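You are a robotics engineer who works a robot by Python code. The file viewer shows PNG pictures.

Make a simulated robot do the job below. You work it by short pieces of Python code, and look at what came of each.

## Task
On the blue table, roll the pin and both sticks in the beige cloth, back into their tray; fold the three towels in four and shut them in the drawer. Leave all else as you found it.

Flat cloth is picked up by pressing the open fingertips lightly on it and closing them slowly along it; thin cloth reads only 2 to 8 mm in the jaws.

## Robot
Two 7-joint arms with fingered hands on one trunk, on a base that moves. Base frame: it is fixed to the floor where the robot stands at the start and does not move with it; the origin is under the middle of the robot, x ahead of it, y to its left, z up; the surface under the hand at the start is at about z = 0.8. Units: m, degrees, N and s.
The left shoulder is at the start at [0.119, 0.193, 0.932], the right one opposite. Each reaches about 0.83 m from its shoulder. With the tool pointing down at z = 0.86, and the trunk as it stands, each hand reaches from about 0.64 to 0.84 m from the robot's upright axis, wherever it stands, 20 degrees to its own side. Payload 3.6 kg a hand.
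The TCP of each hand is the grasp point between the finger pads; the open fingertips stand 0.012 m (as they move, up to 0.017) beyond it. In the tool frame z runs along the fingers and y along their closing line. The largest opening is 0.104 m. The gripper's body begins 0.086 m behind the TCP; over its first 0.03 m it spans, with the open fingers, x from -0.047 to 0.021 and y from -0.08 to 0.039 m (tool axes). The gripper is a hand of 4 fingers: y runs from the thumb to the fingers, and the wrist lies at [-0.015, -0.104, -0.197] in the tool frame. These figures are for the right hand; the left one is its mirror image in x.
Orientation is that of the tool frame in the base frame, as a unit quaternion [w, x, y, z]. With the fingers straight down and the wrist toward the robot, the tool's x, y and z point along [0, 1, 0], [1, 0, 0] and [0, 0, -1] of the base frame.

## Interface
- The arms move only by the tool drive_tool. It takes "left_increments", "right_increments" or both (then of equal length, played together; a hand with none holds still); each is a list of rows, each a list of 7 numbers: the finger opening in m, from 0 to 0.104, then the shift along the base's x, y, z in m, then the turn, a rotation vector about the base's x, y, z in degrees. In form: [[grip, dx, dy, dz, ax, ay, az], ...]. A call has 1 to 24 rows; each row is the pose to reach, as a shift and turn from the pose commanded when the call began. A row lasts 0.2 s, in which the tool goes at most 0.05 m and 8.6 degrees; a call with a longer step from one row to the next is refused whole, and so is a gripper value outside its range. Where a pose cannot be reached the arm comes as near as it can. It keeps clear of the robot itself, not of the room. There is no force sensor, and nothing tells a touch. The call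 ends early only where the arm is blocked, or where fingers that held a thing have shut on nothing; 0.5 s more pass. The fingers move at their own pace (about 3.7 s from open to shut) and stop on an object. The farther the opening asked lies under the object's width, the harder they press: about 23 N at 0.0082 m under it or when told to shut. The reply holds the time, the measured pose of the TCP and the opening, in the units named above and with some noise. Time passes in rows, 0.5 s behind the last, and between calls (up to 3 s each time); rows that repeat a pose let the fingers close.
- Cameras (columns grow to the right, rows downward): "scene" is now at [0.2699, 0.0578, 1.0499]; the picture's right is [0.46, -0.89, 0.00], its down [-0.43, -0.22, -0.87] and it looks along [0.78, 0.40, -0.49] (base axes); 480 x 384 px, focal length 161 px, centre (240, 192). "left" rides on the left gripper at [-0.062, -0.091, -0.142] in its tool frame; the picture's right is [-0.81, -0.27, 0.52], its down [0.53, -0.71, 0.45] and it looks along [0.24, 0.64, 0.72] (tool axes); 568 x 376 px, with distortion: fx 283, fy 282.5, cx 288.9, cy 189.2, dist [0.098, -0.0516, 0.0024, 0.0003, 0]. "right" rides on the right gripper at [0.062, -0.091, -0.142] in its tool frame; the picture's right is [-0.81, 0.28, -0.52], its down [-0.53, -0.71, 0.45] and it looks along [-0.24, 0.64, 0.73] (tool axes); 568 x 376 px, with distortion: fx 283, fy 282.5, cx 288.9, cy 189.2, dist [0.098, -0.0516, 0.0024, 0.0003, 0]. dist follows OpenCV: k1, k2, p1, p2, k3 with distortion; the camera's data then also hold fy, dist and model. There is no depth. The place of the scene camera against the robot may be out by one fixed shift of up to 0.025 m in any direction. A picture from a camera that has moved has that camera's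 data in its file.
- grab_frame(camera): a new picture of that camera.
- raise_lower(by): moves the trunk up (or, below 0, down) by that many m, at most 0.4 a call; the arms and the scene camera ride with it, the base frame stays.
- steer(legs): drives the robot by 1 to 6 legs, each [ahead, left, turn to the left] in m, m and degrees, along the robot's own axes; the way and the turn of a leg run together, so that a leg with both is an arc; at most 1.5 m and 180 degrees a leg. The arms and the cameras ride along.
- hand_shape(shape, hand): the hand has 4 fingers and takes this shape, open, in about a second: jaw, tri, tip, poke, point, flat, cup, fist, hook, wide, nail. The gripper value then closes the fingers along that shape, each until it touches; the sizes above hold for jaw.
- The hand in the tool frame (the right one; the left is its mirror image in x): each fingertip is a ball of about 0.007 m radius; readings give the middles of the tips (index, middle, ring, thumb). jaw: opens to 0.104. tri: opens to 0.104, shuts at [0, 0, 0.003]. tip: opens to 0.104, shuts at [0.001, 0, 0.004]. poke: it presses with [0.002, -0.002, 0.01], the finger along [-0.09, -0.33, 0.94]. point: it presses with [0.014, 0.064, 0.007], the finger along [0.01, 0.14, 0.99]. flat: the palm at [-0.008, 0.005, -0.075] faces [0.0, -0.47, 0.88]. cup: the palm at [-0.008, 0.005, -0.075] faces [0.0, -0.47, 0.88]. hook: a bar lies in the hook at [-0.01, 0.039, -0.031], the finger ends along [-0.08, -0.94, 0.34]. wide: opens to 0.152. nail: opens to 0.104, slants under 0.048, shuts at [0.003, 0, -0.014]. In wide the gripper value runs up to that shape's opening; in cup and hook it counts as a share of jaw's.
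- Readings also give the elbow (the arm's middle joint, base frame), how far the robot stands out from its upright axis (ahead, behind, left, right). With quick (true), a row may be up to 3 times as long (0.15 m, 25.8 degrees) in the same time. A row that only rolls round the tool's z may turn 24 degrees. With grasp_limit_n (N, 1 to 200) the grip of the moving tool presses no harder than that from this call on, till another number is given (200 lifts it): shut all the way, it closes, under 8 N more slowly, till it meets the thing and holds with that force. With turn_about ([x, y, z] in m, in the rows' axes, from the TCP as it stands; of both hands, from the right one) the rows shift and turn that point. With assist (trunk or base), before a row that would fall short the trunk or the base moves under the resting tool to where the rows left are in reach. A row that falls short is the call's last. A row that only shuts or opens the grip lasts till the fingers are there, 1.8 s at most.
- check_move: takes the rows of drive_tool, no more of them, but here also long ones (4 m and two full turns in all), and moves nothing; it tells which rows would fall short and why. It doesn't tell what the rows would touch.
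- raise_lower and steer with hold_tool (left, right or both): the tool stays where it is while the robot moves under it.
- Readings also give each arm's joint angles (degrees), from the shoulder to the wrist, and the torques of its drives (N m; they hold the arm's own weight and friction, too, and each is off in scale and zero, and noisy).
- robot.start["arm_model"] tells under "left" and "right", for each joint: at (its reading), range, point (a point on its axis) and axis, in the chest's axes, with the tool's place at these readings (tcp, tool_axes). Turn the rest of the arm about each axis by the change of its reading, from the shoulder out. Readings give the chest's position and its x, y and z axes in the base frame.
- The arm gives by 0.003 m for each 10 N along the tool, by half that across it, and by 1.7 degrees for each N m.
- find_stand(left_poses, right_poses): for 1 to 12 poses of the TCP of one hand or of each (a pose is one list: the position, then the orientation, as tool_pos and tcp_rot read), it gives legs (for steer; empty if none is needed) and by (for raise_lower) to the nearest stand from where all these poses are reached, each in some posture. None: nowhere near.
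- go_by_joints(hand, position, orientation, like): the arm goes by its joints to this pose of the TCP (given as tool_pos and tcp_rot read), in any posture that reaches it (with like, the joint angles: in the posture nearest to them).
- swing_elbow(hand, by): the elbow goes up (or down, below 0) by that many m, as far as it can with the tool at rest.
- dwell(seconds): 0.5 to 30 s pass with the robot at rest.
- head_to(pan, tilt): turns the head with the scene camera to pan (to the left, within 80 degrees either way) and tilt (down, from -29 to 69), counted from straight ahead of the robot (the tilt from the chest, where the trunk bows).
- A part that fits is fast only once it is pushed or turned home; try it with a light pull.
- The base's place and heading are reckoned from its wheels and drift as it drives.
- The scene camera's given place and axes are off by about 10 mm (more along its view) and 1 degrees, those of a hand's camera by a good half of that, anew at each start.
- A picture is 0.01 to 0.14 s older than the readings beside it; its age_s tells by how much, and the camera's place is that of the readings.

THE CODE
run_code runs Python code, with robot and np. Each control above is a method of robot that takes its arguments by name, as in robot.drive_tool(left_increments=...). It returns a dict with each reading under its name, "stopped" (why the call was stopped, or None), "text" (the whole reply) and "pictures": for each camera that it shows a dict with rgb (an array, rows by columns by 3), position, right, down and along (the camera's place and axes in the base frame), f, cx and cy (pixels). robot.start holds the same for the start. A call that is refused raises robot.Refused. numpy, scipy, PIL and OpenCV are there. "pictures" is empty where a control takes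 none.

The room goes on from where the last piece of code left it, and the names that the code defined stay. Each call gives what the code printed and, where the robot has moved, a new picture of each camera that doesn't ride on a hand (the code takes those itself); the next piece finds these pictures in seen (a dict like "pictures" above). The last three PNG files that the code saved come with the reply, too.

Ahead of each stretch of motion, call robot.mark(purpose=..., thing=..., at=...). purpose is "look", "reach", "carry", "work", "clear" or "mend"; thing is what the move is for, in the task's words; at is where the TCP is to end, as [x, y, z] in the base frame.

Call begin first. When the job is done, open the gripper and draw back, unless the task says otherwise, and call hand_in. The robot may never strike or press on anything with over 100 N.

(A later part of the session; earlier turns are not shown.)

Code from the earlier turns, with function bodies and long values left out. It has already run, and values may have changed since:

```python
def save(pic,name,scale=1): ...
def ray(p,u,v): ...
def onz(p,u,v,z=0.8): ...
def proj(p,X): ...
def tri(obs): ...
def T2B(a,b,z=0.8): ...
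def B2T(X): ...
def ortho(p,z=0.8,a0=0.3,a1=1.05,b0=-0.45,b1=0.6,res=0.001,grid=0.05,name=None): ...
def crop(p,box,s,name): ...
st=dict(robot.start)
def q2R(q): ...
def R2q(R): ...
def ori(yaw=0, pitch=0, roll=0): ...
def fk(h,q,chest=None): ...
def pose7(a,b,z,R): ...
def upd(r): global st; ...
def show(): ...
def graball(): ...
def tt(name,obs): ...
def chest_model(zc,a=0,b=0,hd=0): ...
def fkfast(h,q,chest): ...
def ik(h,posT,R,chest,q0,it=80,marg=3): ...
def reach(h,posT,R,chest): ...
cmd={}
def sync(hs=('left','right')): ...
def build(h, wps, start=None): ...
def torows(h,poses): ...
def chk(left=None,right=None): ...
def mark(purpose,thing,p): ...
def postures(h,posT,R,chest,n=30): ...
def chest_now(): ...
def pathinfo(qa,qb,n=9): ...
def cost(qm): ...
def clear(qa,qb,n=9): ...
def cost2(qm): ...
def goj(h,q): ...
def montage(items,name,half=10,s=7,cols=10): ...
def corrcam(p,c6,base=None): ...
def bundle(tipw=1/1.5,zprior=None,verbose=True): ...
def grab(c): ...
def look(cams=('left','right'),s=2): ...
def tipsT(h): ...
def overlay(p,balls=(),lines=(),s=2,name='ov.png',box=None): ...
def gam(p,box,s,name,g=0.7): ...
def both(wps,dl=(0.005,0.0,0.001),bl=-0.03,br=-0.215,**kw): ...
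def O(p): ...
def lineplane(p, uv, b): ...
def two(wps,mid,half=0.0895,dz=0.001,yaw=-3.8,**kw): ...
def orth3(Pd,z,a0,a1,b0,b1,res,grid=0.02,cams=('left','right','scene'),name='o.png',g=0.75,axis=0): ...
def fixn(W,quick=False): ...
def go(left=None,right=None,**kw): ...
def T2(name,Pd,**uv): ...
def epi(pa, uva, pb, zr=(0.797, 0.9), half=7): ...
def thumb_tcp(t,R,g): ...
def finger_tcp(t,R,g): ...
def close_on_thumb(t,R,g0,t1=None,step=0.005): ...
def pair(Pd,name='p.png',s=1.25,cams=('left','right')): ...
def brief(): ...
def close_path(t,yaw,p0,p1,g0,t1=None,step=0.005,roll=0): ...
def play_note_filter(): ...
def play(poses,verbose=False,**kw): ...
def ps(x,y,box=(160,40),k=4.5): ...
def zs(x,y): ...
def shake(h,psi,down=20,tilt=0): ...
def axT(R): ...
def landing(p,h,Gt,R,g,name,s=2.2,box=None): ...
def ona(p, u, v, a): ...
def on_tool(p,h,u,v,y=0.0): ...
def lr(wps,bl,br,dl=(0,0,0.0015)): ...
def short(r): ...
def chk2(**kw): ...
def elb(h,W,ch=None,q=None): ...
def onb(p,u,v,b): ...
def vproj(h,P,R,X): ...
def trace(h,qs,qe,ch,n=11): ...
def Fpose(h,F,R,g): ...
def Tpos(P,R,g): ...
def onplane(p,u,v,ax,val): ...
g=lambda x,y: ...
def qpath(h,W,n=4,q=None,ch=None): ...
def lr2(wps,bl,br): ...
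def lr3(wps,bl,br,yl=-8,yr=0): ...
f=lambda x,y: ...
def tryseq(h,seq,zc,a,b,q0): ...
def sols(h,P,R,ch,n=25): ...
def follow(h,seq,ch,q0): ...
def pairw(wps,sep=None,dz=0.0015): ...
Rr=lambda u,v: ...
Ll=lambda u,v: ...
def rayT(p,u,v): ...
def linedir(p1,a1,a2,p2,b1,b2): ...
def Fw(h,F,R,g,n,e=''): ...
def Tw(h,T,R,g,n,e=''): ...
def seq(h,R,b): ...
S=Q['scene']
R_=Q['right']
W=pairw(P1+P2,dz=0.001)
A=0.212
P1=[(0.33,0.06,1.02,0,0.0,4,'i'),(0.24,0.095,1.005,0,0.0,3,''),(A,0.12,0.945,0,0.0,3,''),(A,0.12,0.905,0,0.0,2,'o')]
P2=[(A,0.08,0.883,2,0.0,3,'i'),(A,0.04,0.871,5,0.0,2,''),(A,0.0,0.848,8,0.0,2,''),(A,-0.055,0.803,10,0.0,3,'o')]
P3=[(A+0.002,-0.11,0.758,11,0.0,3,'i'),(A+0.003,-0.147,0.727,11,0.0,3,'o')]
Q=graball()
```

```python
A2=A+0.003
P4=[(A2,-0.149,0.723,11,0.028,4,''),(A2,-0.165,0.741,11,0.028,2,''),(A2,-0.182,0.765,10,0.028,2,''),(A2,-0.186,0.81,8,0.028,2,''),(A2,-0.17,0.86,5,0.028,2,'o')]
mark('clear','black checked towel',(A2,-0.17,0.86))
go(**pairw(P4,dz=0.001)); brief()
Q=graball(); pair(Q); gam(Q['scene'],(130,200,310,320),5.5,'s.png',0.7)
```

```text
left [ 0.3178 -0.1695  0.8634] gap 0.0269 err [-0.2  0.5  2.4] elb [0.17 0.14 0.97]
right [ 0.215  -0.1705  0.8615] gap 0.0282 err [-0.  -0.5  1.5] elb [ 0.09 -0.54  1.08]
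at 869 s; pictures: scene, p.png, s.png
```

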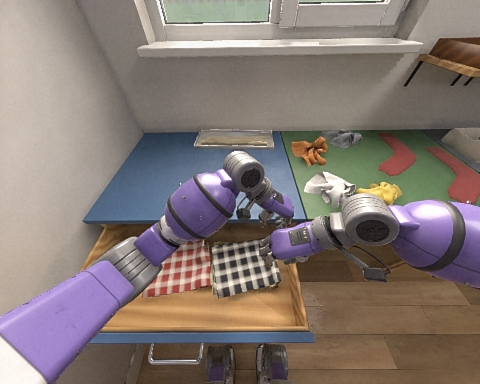

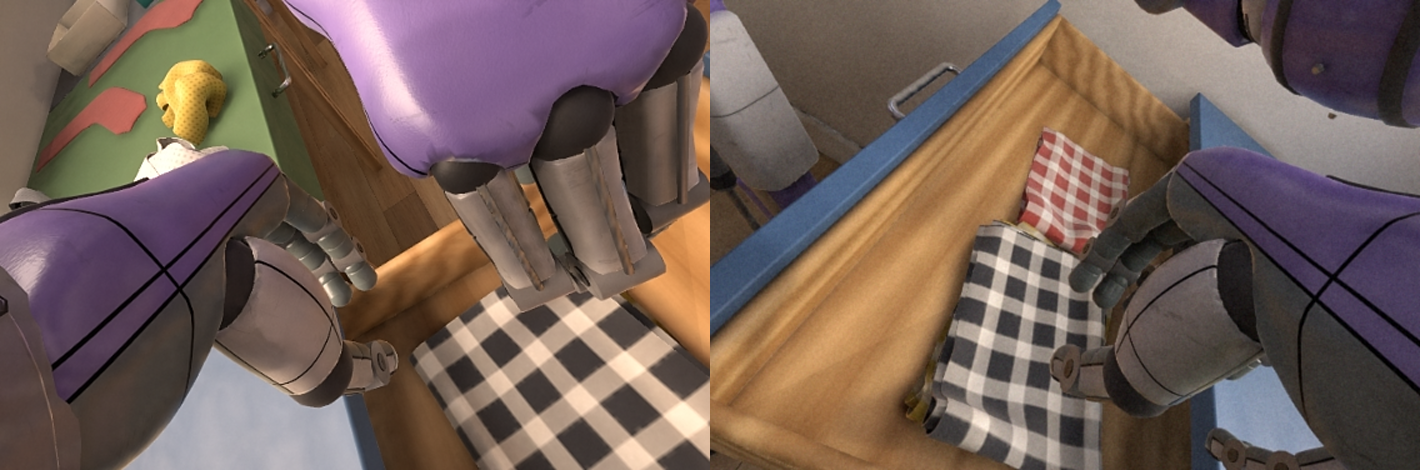

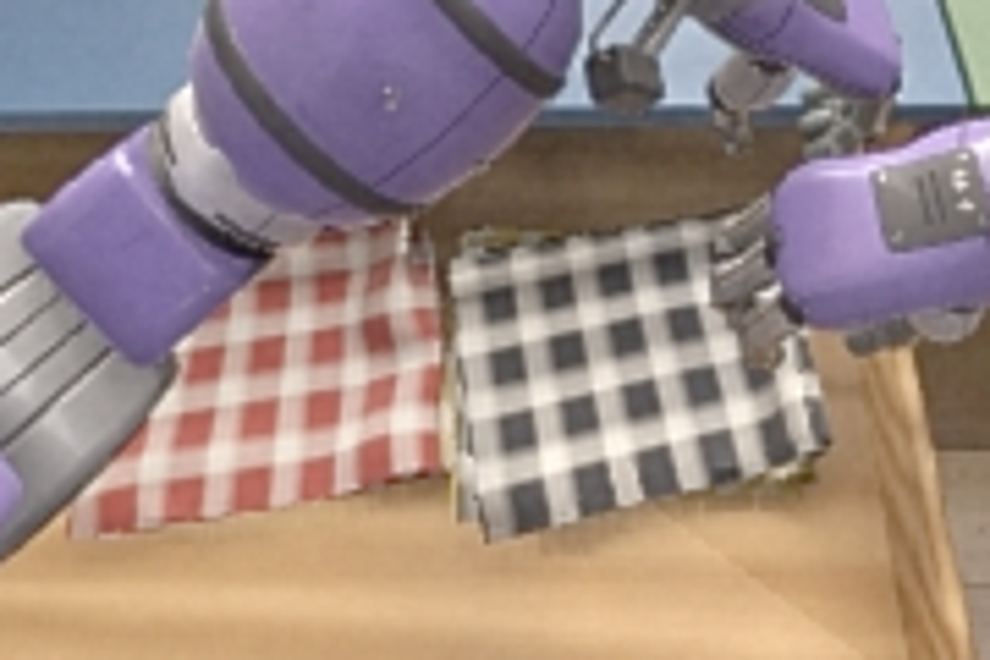

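```python
WL=[((0.29,-0.09,0.91),ori(-68,5),0.035,4,'i'),((0.22,0.02,0.915),ori(-40,22),0.035,4),((0.15,0.08,0.88),ori(-15,35),0.035,4,'o')]
WR=[((0.205,-0.21,0.91),ori(75,12),0.06,4,'i'),((0.20,-0.26,0.93),ori(55,20),0.08,4),((0.20,-0.30,0.93),ori(35,25),0.09,4,'o')]
print(chk2(left=WL,right=WR))
for h,W in (('left',WL),('right',WR)):
    q=np.array(st[h+'_joint angles'])
    for w in W:
        q,e,el=ik(h,w[0],w[1],chest_now(),q); print(h,np.round(w[0],3),np.round(el,2),np.round(q),round(e,4))
    if h=='left': ql=q
ch=chest_model(1.22,-0.223,-0.093,0.6); q=ql
for p,R in (((0.0,0.08,0.78),ori(-10,38)),((0.025,0.08,0.72),ori(0,40)),((0.15,0.08,0.72),ori(0,50)),((0.37,0.08,0.72),ori(0,65))):
    q,e,el=ik('left',np.array(p),R,ch,q); print(p,np.round(el,2),np.round(q),round(e,4))
S=Q['scene']; print('handle',B2T(onz(S,150,361,0.72)),B2T(onz(S,201,361,0.72)))
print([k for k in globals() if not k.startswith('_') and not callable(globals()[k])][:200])
```

```text
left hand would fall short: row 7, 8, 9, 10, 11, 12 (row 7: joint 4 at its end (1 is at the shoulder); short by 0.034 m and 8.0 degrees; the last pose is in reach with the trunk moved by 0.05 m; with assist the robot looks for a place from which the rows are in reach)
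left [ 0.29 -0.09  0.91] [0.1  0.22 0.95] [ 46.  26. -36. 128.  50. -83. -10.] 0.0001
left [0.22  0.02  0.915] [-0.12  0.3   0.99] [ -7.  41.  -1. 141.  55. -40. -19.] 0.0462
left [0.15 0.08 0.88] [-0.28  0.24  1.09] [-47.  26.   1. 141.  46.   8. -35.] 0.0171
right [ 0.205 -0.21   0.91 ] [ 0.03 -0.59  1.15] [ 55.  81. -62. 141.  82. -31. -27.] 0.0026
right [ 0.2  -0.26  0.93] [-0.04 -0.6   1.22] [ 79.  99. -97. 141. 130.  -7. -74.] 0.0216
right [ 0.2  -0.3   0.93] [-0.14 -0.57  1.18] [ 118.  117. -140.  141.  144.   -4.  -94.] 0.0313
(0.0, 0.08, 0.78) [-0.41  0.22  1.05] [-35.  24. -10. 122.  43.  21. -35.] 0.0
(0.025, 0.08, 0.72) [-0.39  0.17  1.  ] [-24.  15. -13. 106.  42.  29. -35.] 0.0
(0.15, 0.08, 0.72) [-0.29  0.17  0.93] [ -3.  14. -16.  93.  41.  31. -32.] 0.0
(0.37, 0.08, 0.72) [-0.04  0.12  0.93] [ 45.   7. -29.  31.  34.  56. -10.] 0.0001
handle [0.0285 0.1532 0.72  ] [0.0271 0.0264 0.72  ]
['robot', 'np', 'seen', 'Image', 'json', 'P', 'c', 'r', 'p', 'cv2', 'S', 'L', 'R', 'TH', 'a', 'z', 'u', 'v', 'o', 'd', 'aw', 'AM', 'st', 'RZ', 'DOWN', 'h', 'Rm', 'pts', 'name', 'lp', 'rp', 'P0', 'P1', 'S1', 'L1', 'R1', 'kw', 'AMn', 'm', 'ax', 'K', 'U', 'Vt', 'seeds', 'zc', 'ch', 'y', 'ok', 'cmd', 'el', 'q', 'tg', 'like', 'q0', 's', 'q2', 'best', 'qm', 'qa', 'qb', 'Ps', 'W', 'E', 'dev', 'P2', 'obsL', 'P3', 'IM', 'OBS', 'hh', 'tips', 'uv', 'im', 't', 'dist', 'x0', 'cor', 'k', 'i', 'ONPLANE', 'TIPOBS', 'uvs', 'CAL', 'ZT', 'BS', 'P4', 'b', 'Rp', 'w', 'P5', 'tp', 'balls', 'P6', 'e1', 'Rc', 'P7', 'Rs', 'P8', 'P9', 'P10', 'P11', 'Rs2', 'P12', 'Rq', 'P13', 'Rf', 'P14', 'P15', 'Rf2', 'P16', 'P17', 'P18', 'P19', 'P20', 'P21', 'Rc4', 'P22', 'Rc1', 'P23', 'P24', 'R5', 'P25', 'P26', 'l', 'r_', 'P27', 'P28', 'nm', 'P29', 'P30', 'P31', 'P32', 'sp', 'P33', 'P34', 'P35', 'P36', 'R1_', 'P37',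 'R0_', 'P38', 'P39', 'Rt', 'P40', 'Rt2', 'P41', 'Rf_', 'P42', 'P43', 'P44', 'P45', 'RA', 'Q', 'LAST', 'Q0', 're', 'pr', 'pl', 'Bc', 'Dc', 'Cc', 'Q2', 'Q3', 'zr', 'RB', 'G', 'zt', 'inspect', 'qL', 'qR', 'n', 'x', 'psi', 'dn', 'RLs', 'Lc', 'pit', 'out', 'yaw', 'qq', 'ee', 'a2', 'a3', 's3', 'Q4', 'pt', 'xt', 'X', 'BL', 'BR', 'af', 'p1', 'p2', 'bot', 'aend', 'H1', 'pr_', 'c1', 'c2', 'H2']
at 869 s; pictures: scene
```

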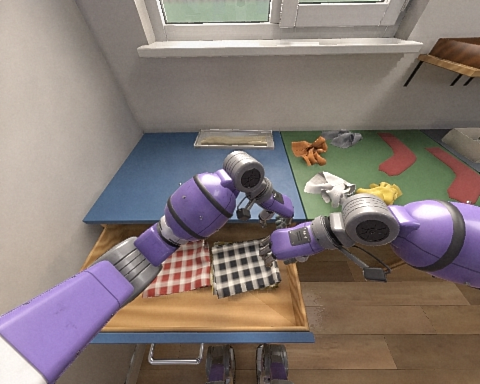

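```python
res=[]
for k,v in list(globals().items()):
    try:
        if isinstance(v,dict) and 'scene' in v and 'position' in v['scene']: res.append((round(float(B2T(np.array(v['scene']['position']))[0]),3),np.round(B2T(np.array(v['scene']['position']))[1:],3).tolist(),k))
    except Exception as e: pass
print(sorted(res)[:8]); print('now',B2T(np.array(Q['scene']['position'])))
WL=[((0.31,-0.08,0.895),ori(-72,2),0.035,4,'i'),((0.305,0.03,0.90),ori(-45,16),0.035,4),((0.29,0.10,0.885),ori(-22,28),0.035,4,'o')]
WR=[((0.23,-0.21,0.89),ori(76,9),0.06,4,'i'),((0.26,-0.26,0.905),ori(58,15),0.08,4),((0.28,-0.30,0.905),ori(42,20),0.09,4,'o')]
print(chk2(left=WL,right=WR))
for h,W in (('left',WL),('right',WR)):
    q=np.array(st[h+'_joint angles'])
    for w in W:
        q,e,el=ik(h,w[0],w[1],chest_now(),q); print(h,np.round(w[0],3),np.round(el,2),np.round(q),round(e,4))
```

```text
[(0.031, [-0.029, 1.296], 'H3'), (0.085, [-0.029, 1.296], 'Q2'), (0.087, [-0.08, 1.291], 'Q'), (0.088, [-0.08, 1.289], 'QY'), (0.088, [-0.08, 1.291], 'Q0'), (0.099, [-0.089, 1.296], 'seen'), (0.109, [-0.028, 1.296], 'Q4'), (0.11, [-0.028, 1.295], 'H1')]
now [ 0.0875 -0.0803  1.2912]
every row is in reach
left [ 0.31  -0.08   0.895] [0.12 0.22 0.96] [ 49.  26. -37. 121.  54. -84. -17.] 0.0
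left [0.305 0.03  0.9  ] [-0.02  0.31  0.97] [ 19.  42. -12. 136.  49. -59.  -6.] 0.0001
left [0.29  0.1   0.885] [-0.15  0.27  0.98] [-10.  33.   5. 140.  32. -36.  -2.] 0.0
right [ 0.23 -0.21  0.89] [ 0.05 -0.58  1.13] [ 57.  75. -61. 136.  80. -38. -26.] 0.0001
right [ 0.26  -0.26   0.905] [ 0.01 -0.59  1.18] [ 51.  87. -60. 135.  77. -18. -16.] 0.0001
right [ 0.28  -0.3    0.905] [-0.01 -0.6   1.2 ] [ 71.  93. -86. 135.   6.  -8.  59.] 0.0002
at 869 s; pictures: scene
```

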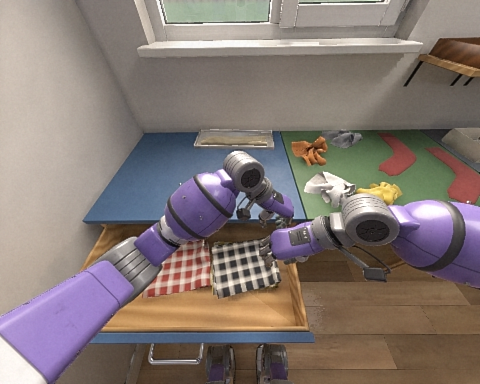

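```python
WL=[((0.315,-0.08,0.89),ori(-72,2),0.035,4,'i'),((0.315,0.04,0.895),ori(-47,15),0.035,4),((0.305,0.12,0.885),ori(-26,26),0.035,4,'o')]
WR=[((0.235,-0.21,0.885),ori(76,9),0.06,4,'i'),((0.275,-0.26,0.895),ori(58,15),0.08,4),((0.30,-0.29,0.895),ori(44,20),0.09,4,'o')]
mark('clear','black checked towel',WL[-1][0])
Qp=Q
go(left=WL,right=WR); show()
Q=graball(); pair(Q); gam(Q['scene'],(130,200,310,320),5.5,'s.png',0.7); ortho(Q['scene'],0.70,0.10,0.42,-0.26,0.34,0.0006,0.05,'o.png')
```

```text
left pos [0.3047 0.1205 0.887 ] ypr [-26.1  25.8   0.4] gap 0.0333 elbow [-0.1277  0.2846  0.977 ] q [-5.5, 34.8, 9.9, 135.5, 46.8, -41.1, -12.2]
right pos [ 0.2998 -0.2902  0.8968] ypr [43.9 20.1 -0.1] gap 0.0906 elbow [ 0.0059 -0.5931  1.182 ] q [40.2, 87.8, -53.1, 131.3, 29.7, -9.1, 34.8]
robot [-0.0828 -0.0925] 0.6 chest [-0.0425 -0.0897  1.2194] bow 24.2 travel [-0.441, 0.095] out [0.45, 0.26, 0.45, 0.57] head [0.0, 50.0] t 872.0 stopped None
at 872 s; pictures: scene, p.png, s.png, o.png
```

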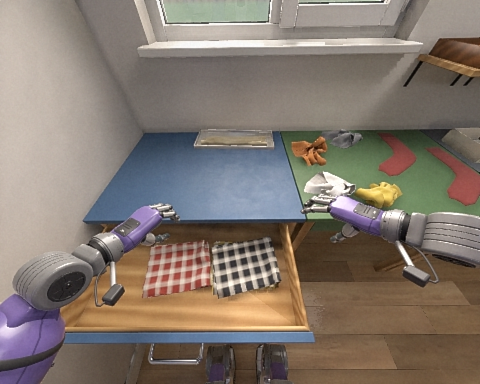

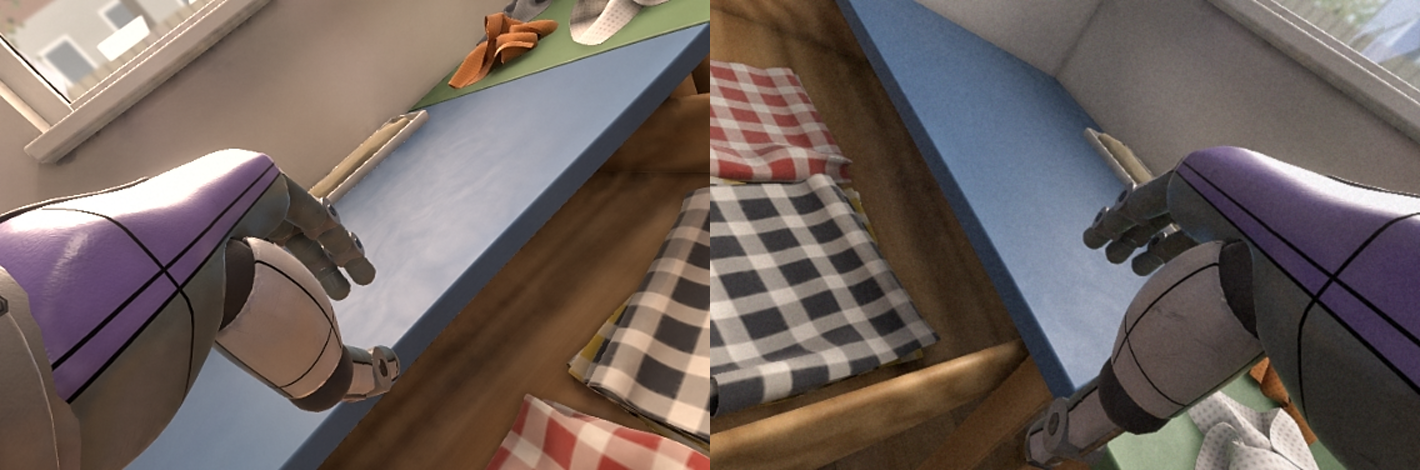

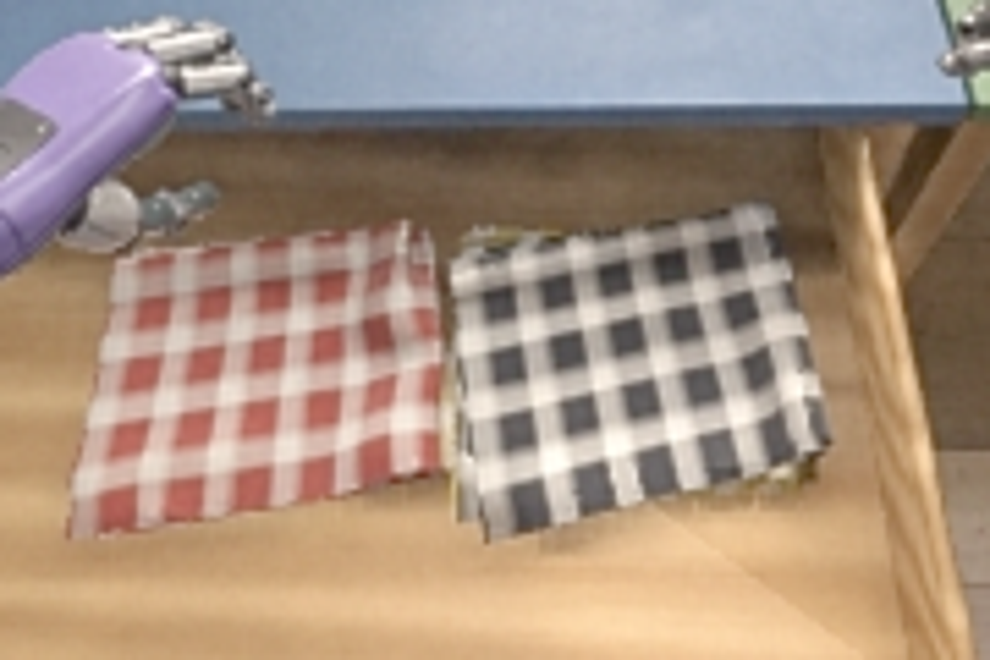

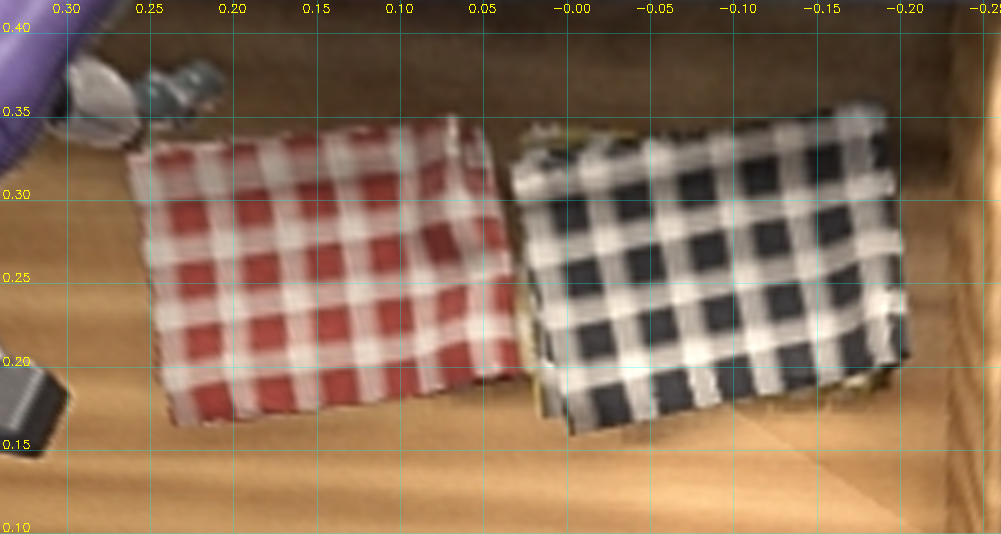

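```python
S=Q['scene'];L=Q['left'];R_=Q['right']
tt('blk far-right',[(R_,228/1.25,341/1.25),(S,130+770/5.5,200+207/5.5)])
tt('blk far-left',[(R_,110/1.25,175/1.25),(S,130+453/5.5,200+268/5.5)])
tt('blk near-right',[(Qp['right'],(927-710)/1.25,432/1.25),(S,130+830/5.5,200+445/5.5)])
tt('blk near-left',[(Qp['right'],(976-710)/1.25,225/1.25),(S,130+487/5.5,200+541/5.5)])
tt('red far-right',[(L,527/1.25,395/1.25),(S,130+405/5.5,200+222/5.5)])
gam(Qp['right'],(130,80,360,376),3.2,'r.png',0.7); gam(L,(380,130,568,376),3.6,'l.png',0.6)
```

```text
blk far-right [ 0.3555 -0.1904  0.6978] [0.0008 0.0008]
blk far-left [0.3094 0.0285 0.7068] [0.0024 0.0024]
blk near-right [ 0.1998 -0.2024  0.7144] [0.0013 0.0013]
blk near-left [ 0.1578 -0.0029  0.6815] [0.0034 0.0034]
red far-right [0.3488 0.0672 0.6993] [0.0007 0.0007]
at 872 s; pictures: r.png, l.png
```

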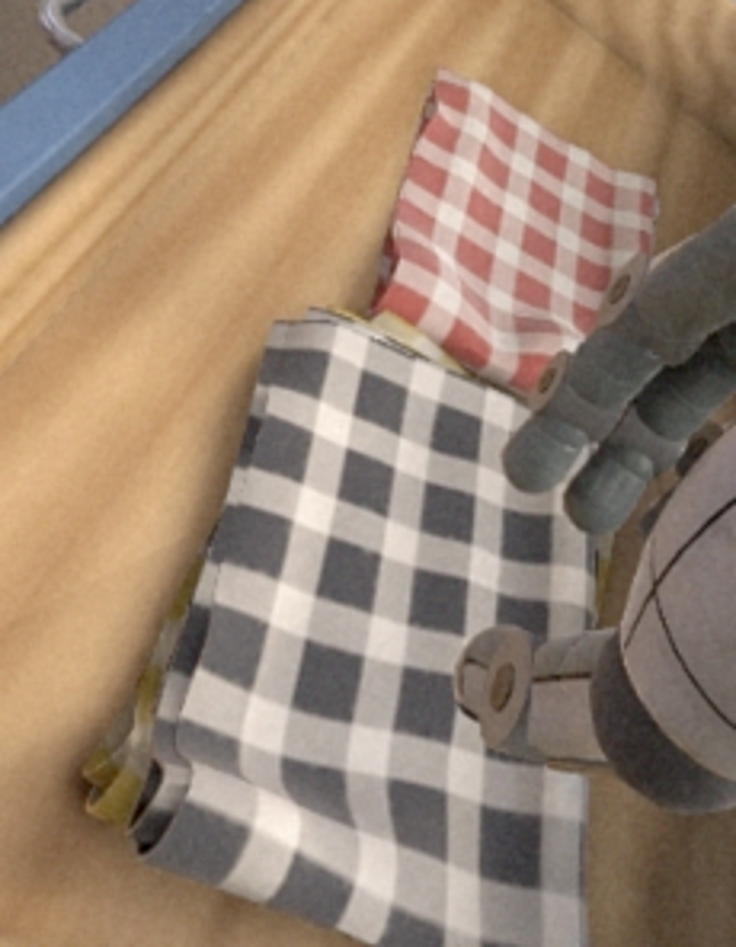

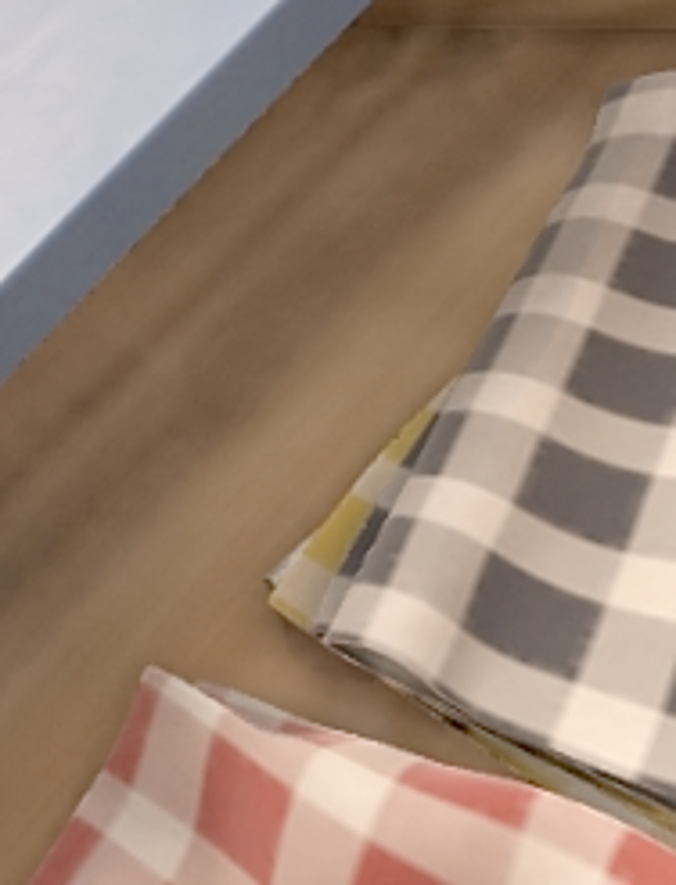

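```python
mark('reach','drawer',(0.03,0.085,0.72))
r=upd(robot.steer(legs=[[-0.14,0,0]])); print(r['stopped']); sync(['left','right']); cmd['left'][2]=0.035; cmd['right'][2]=0.09
show()
Q=graball(); S=Q['scene']; gam(S,(100,200,330,340),4.5,'s.png',0.7)
WL=[((0.08,0.105,0.845),ori(-18,32),0.035,4,'i'),((0.012,0.085,0.785),ori(-6,38),0.035,4,'o')]
print(chk2(left=WL+[((0.03,0.085,0.72),ori(0,40),0.035,4)]))
q=np.array(st['left_joint angles'])
for w in WL:
    q,e,el=ik('left',w[0],w[1],chest_now(),q); print(np.round(w[0],3),np.round(el,2),np.round(q),round(e,4))
```

```text
None
left pos [0.1615 0.1212 0.8872] ypr [-25.9  25.7   0.5] gap 0.0333 elbow [-0.2708  0.283   0.9771] q [-5.5, 34.8, 9.9, 135.6, 46.8, -41.1, -12.2]
right pos [ 0.1593 -0.2892  0.897 ] ypr [44.3 20.1 -0.1] gap 0.0906 elbow [-0.1323 -0.5937  1.182 ] q [40.2, 87.7, -53.1, 131.4, 29.8, -9.2, 34.7]
robot [-0.2265 -0.088 ] 0.7 chest [-0.1844 -0.0909  1.2194] bow 24.2 travel [-0.442, 0.095] out [0.45, 0.26, 0.45, 0.57] head [0.0, 50.0] t 873.6 stopped None
every row is in reach
[0.08  0.105 0.845] [-0.38  0.23  1.02] [-28.  24.   7. 137.  41. -16. -22.] 0.0
[0.012 0.085 0.785] [-0.42  0.18  1.04] [-37.  16.  -6. 123.  35.  16. -29.] 0.0002
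at 874 s; pictures: scene, s.png
```

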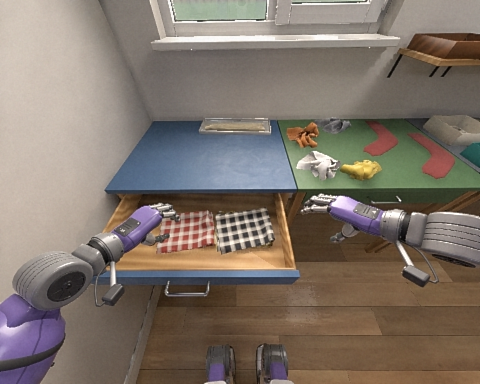

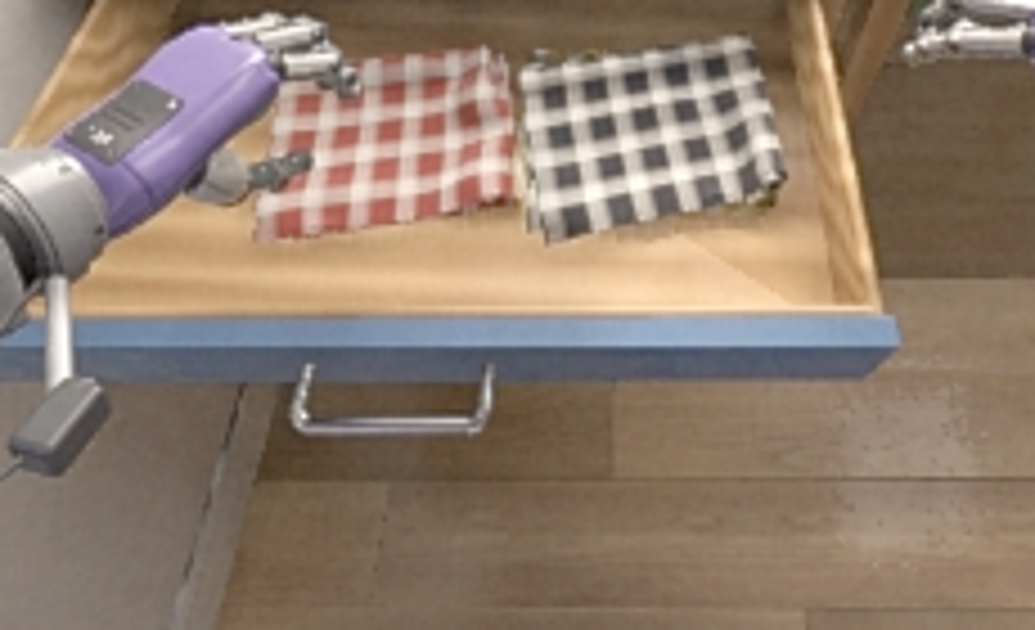

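```python
print(B2T(onz(S,167.8,295.6,0.72)),B2T(onz(S,206.2,295.1,0.72)),'panel',B2T(onz(S,190,200+346/4.5,0.773)),B2T(onz(S,290,200+346/4.5,0.773)))
WL=[((0.08,0.105,0.845),ori(-18,32),0.035,4,'i'),((0.005,0.088,0.775),ori(-4,39),0.035,5,'o')]
go(left=WL); brief()
S1=S; Q=graball(); gam(Q['left'],(0,0,568,376),2,'l.png',0.7); gam(Q['scene'],(100,200,330,340),4.5,'s.png',0.7)
```

```text
[0.023  0.1473 0.72  ] [0.0232 0.0307 0.72  ] panel [0.0619 0.0739 0.773 ] [ 0.0587 -0.218   0.773 ]
left [0.0048 0.0872 0.7749] gap 0.0333 err [-0.2 -0.8 -0.1] elb [-0.42  0.18  1.04]
right [ 0.1594 -0.2894  0.8968] gap 0.0906 err [ 0.1 -0.2 -0.2] elb [-0.13 -0.59  1.18]
at 876 s; pictures: scene, l.png, s.png
```

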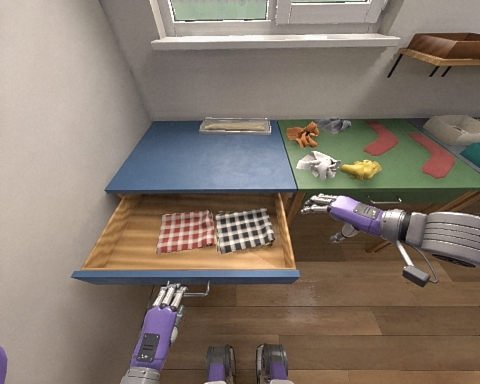

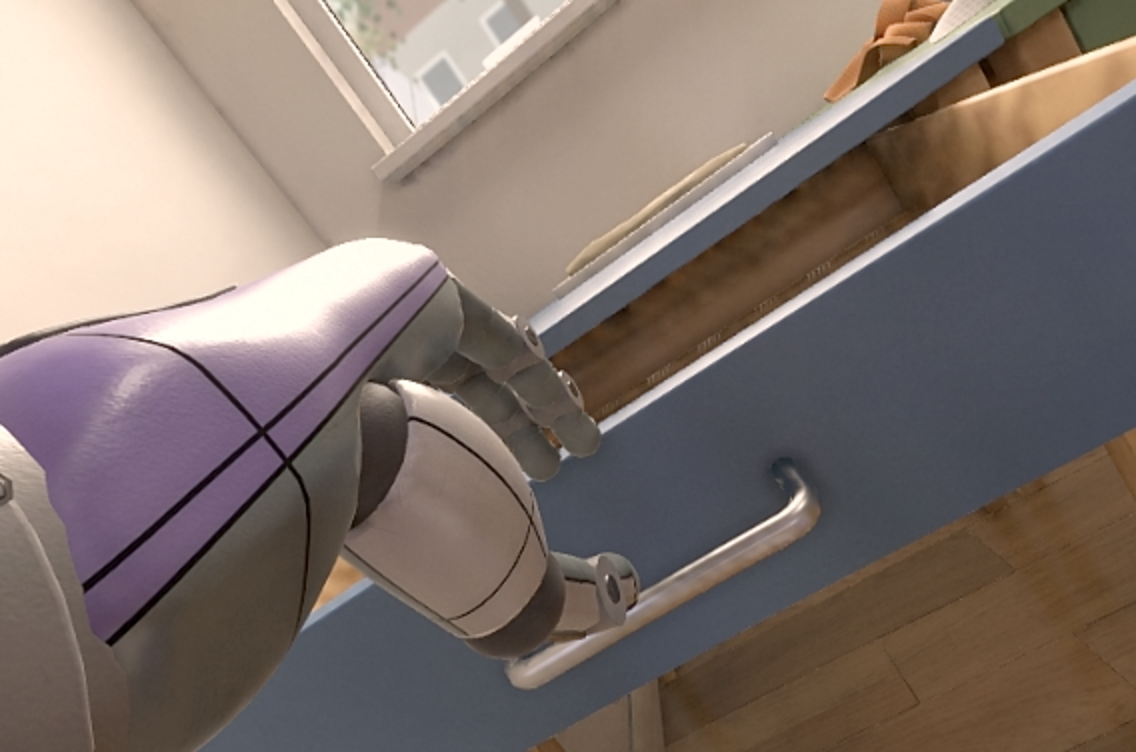

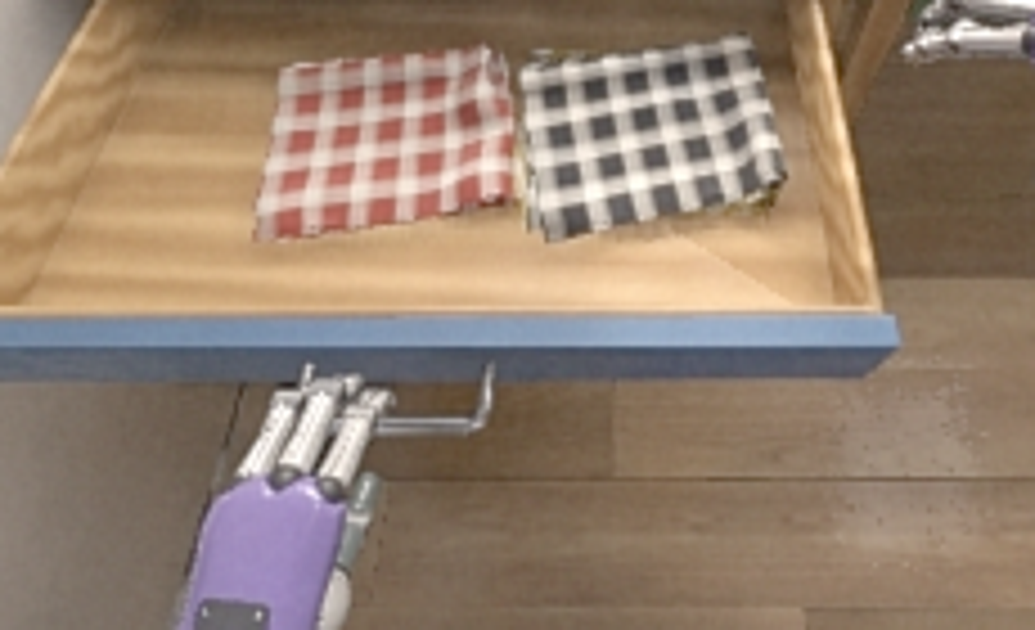

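```python
L=Q['left']
tt('bar right',[(L,803/2,517/2),(S1,100+478/4.5,200+424/4.5)])
tt('bar left',[(L,523/2,675/2),(S1,100+303/4.5,200+426/4.5)])
tt('post right',[(L,782/2,467/2),(S1,100+490/4.5,200+368/4.5)])
for u,v in ((640,612),(700,578),(760,542)): print(onplane(L,u/2,v/2,0,0.023),onplane(L,u/2,v/2,2,0.72))
print('table edge',B2T(onz(S1,150,189.6,0.8)),B2T(onz(S1,280,188.6,0.8)))
gam(S1,(100,170,320,210),5,'s.png',0.7)
PW=[((0.012,0.082,0.738),ori(0,40),0.035,2,'i'),((0.027,0.082,0.718),ori(0,40),0.035,2,'o'),((0.15,0.082,0.718),ori(0,50),0.0,6,'i'),((0.33,0.082,0.718),ori(0,63),0.0,6),((0.372,0.082,0.718),ori(0,65),0.0,4,'o')]
print(chk2(left=PW))
```

```text
bar right [0.0256 0.0328 0.7218] [0.0022 0.0022]
bar left [0.0244 0.1493 0.7241] [0.0015 0.0015]
post right [0.0587 0.0284 0.7238] [0.0023 0.0023]
[0.023  0.1    0.7231] [0.0279 0.1018 0.72  ]
[0.023  0.0753 0.7229] [0.0277 0.0763 0.72  ]
[0.023  0.0512 0.7237] [0.0289 0.0517 0.72  ]
table edge [0.3831 0.2942 0.8   ] [ 0.3768 -0.2377  0.8   ]
every row is in reach
at 876 s; pictures: scene, s.png
```

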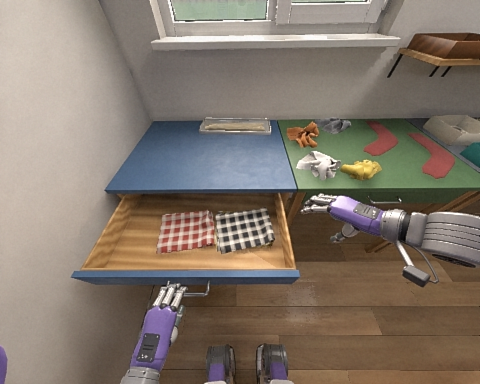

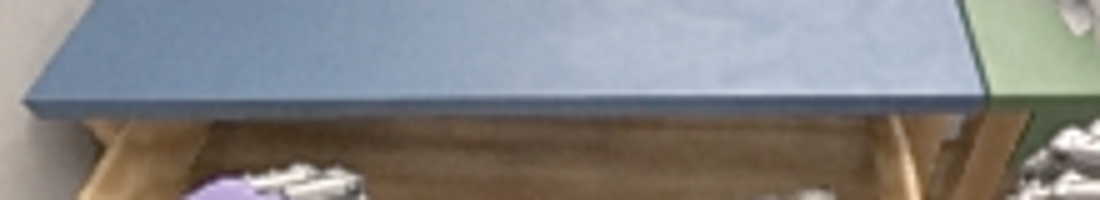

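```python
mark('reach','drawer',(0.0265,0.082,0.7205))
go(left=[((0.011,0.083,0.739),ori(0,40),0.03,2,'i'),((0.0265,0.082,0.7205),ori(0,40),0.03,2,'o'),(None,None,0.0,5)],grasp_limit_n=30); brief(); print(tipsT('left'))
Q=graball(); gam(Q['left'],(100,80,500,376),2.5,'l0.png',0.7)
assert 0.004<st['left_finger_gap']<0.02
mark('work','drawer',(0.368,0.081,0.7215))
go(left=[((0.15,0.082,0.721),ori(0,50),0.0,6,'i'),((0.30,0.081,0.7215),ori(0,61),0.0,6),((0.356,0.081,0.7215),ori(0,65),0.0,4,'o')],grasp_limit_n=30); brief(); print(tipsT('left'), st['left_joint torques'] if 'left_joint torques' in st else [k for k in st if 'torq' in k])
Q=graball(); gam(Q['left'],(0,0,568,376),2,'l.png',0.7); gam(Q['scene'],(90,150,330,290),4.5,'s.png',0.7)
```

```text
left [0.0291 0.0814 0.7184] gap 0.0003 err [ 2.6 -0.6 -2.1] elb [-0.39  0.15  0.99]
right [ 0.16   -0.2893  0.8966] gap 0.0906 err [ 0.7 -0.1 -0.4] elb [-0.13 -0.59  1.18]
[[0.0348 0.0759 0.7191]
 [0.0344 0.0929 0.7197]
 [0.0344 0.1082 0.7228]
 [0.0237 0.0818 0.7108]]
Traceback (most recent call last):
  File "code355", line 4, in <module>
    assert 0.004<st['left_finger_gap']<0.02
           ^^^^^^^^^^^^^^^^^^^^^^^^^^^^^^^^
AssertionError
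at 880 s; pictures: scene, l0.png
```

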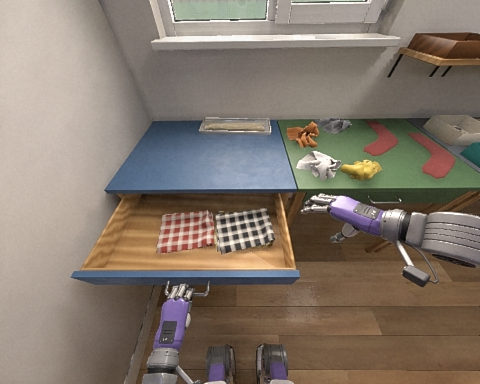

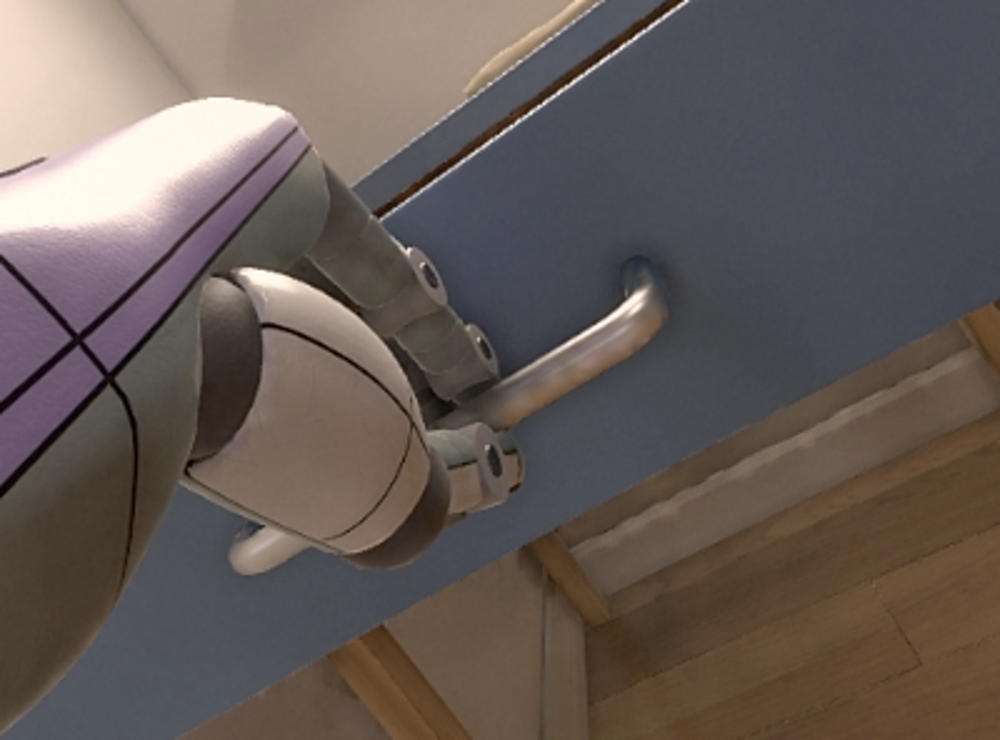

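```python
mark('work','drawer',(0.370,0.081,0.7205))
go(left=[((0.15,0.082,0.7198),ori(0,50),0.0,6,'i'),((0.30,0.081,0.7205),ori(0,61),0.0,6),((0.350,0.081,0.721),ori(0,65),0.0,4,'o')],grasp_limit_n=30); brief(); print(tipsT('left')); print({k:st[k] for k in st if 'torq' in k and 'left' in k})
Q=graball(); gam(Q['left'],(0,0,568,376),2,'l.png',0.7); gam(Q['scene'],(90,150,330,290),4.5,'s.png',0.7)
```

```text
left [0.3443 0.0801 0.7164] gap 0.0 err [-5.7 -0.9 -4.6] elb [-0.08  0.13  0.91]
right [ 0.1592 -0.2893  0.8969] gap 0.0906 err [-0.1 -0.  -0.1] elb [-0.13 -0.59  1.18]
[[0.3445 0.075  0.7121]
 [0.3445 0.0898 0.7144]
 [0.3414 0.1073 0.7141]
 [0.3421 0.083  0.7072]]
{'left_joint torques': [15.57, 1.72, 4.5, 14.22, 0.22, 3.17, 0.02]}
at 883 s; pictures: scene, l.png, s.png
```

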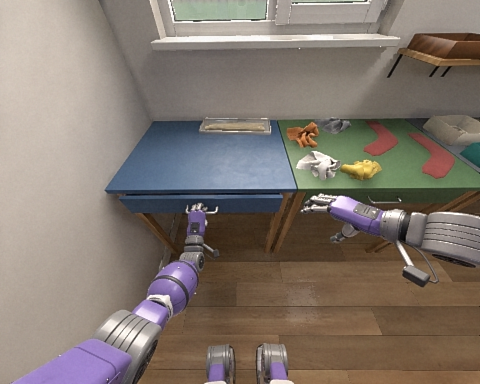

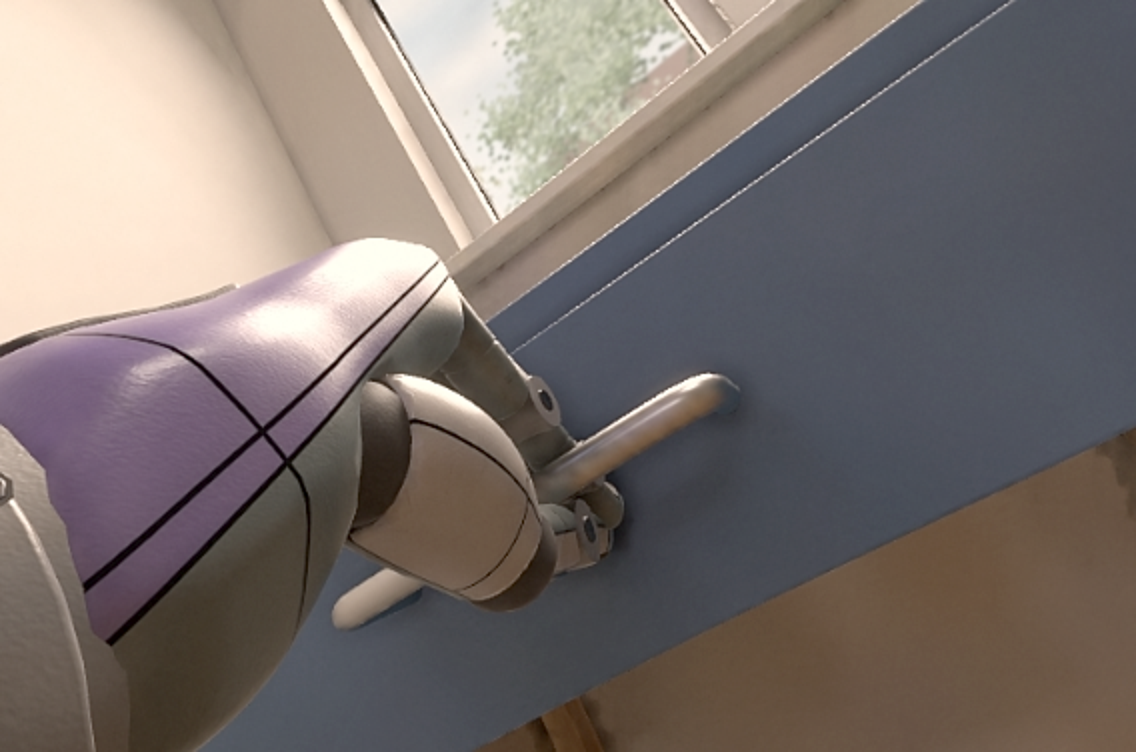

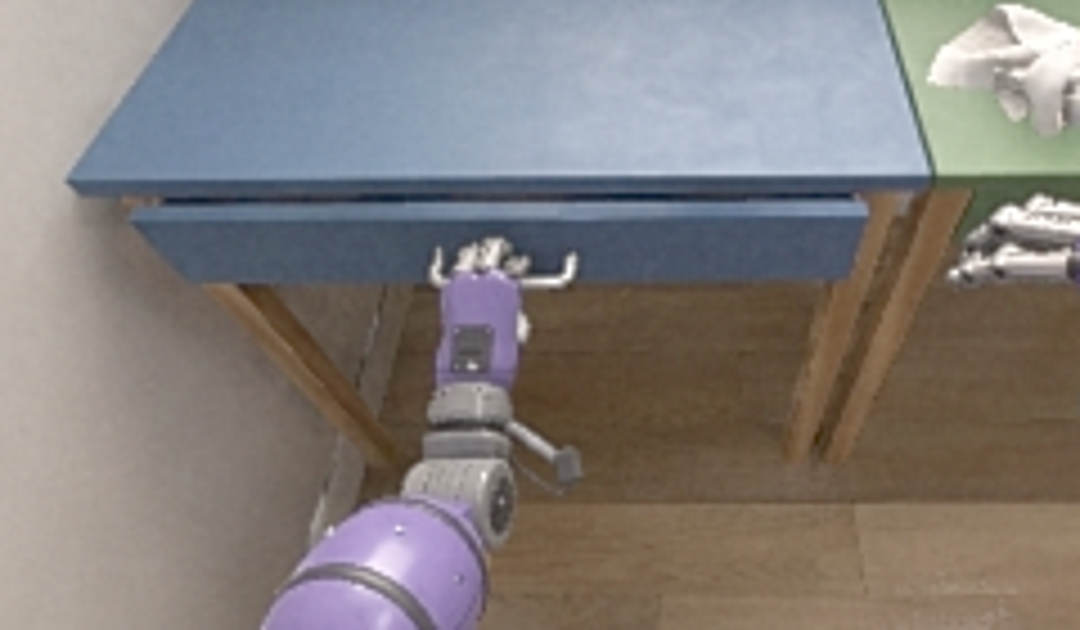

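```python
S=Q['scene']; print('panel',B2T(onz(S,90+700/4.5,150+217/4.5,0.773)),'bar',B2T(onz(S,90+545/4.5,150+283/4.5,0.7225)))
go(left=[((0.396,0.081,0.720),ori(0,65),0.0,5,'io')],grasp_limit_n=30); brief(); print(st['left_joint torques'])
go(left=[((0.403,0.081,0.720),ori(0,65),0.0,2,'o')],grasp_limit_n=30); brief(); print(st['left_joint torques']); print(tipsT('left'))
Q=graball(); gam(Q['left'],(0,0,568,376),2,'l.png',0.7); gam(Q['scene'],(90,150,330,290),4.5,'s.png',0.7)
```

```text
panel [ 0.3508 -0.0975  0.773 ] bar [0.3153 0.0474 0.7225]
CHECK: left hand would fall short: row 5 (row 5: the arm is stretched; short by 0.007 m and 0.0 degrees; the last pose is in reach with the trunk moved by -0.05 m; with assist the robot looks for a place from which the rows are in reach)
left fingertips at the last pose, as now bent (base frame): [[0.328, 0.236, 0.715], [0.321, 0.249, 0.717], [0.311, 0.263, 0.718], [0.322, 0.242, 0.711]]
Traceback (most recent call last):
  File "code357", line 2, in <module>
    go(left=[((0.396,0.081,0.720),ori(0,65),0.0,5,'io')],grasp_limit_n=30); brief(); print(st['left_joint torques'])
    ~~^^^^^^^^^^^^^^^^^^^^^^^^^^^^^^^^^^^^^^^^^^^^^^^^^^^^^^^^^^^^^^^^^^^^
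  File "code70", line 16, in go
    return play({h:build(h,W[h]) for h in W},**kw)
  File "code77", line 12, in play
    print('CHECK:',c['text'][:700]); raise RuntimeError('not in reach, nothing moved')
                                     ^^^^^^^^^^^^^^^^^^^^^^^^^^^^^^^^^^^^^^^^^^^^^^^^^
RuntimeError: not in reach, nothing moved
at 883 s; pictures: scene
```

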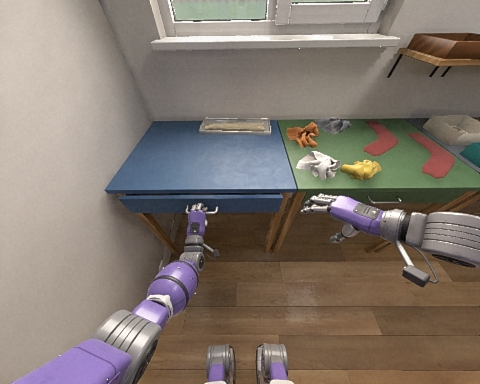

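```python
for p in (62,60,58,55):
    print(p,chk2(left=[((0.396,0.081,0.719),ori(0,p),0.0,5,'io'),((0.408,0.081,0.719),ori(0,p),0.0,2)]), elb('left',[((0.408,0.081,0.719),ori(0,p))]))
show()
```

```text
62 left hand would fall short: row 7 (row 7: the arm is stretched; short by 0.004 m and 0.0 degrees; the last pose is in reach with the trunk moved by -0.05 m; with assist the robot looks for a place from which the rows are in reach) [(0.002, 0.1, 11)]
60 every row is in reach [(0.0, 0.11, 23)]
58 every row is in reach [(0.0, 0.12, 31)]
55 every row is in reach [(0.0, 0.12, 39)]
left pos [0.3443 0.0801 0.7164] ypr [-0.3 64.2 -0. ] gap 0.0 elbow [-0.0827  0.1279  0.911 ] q [35.3, 6.5, -21.0, 42.3, 26.1, 51.1, -10.4]
right pos [ 0.1592 -0.2893  0.8969] ypr [44.3 20.1 -0.1] gap 0.0906 elbow [-0.1323 -0.5937  1.182 ] q [40.2, 87.7, -53.1, 131.4, 29.8, -9.2, 34.7]
robot [-0.227 -0.088] 0.7 chest [-0.1845 -0.0909  1.2194] bow 24.2 travel [-0.442, 0.095] out [0.58, 0.26, 0.28, 0.57] head [0.0, 50.0] t 883.1 stopped None
at 883 s; pictures: scene
```

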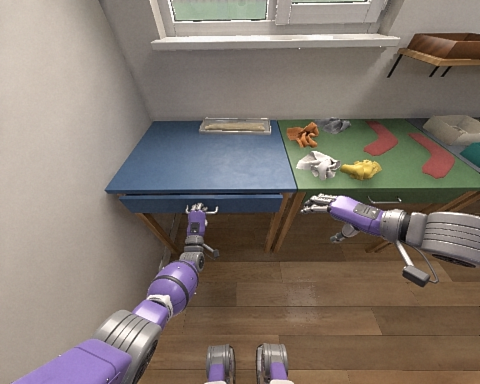

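```python
go(left=[((0.396,0.081,0.716),ori(0,59),0.0,5,'io')],grasp_limit_n=30); brief(); print(st['left_joint torques'])
go(left=[((0.403,0.081,0.716),ori(0,59),0.0,2,'o')],grasp_limit_n=30); brief(); print(st['left_joint torques']); print(tipsT('left'))
Q=graball(); gam(Q['left'],(0,0,568,376),2,'l.png',0.7); gam(Q['scene'],(90,150,330,290),4.5,'s.png',0.7)
```

```text
left [0.3893 0.0805 0.7139] gap 0.0 err [-6.7 -0.5 -2.1] elb [-0.04  0.12  0.93]
right [ 0.1583 -0.2893  0.897 ] gap 0.0906 err [-1.  -0.1  0. ] elb [-0.13 -0.59  1.18]
[17.13, 1.21, 3.92, 12.69, 0.3, 1.7, 0.04]
left [0.3904 0.0801 0.7141] gap 0.0 err [-12.6  -0.9  -1.9] elb [-0.03  0.12  0.93]
right [ 0.1569 -0.2894  0.8977] gap 0.0906 err [-2.4 -0.2  0.7] elb [-0.13 -0.59  1.18]
[20.93, 2.07, 4.47, 12.75, 0.5, -0.43, -0.1]
[[0.3882 0.074  0.7093]
 [0.3876 0.0912 0.7115]
 [0.3871 0.1073 0.7122]
 [0.3885 0.0826 0.705 ]]
at 885 s; pictures: scene, l.png, s.png
```

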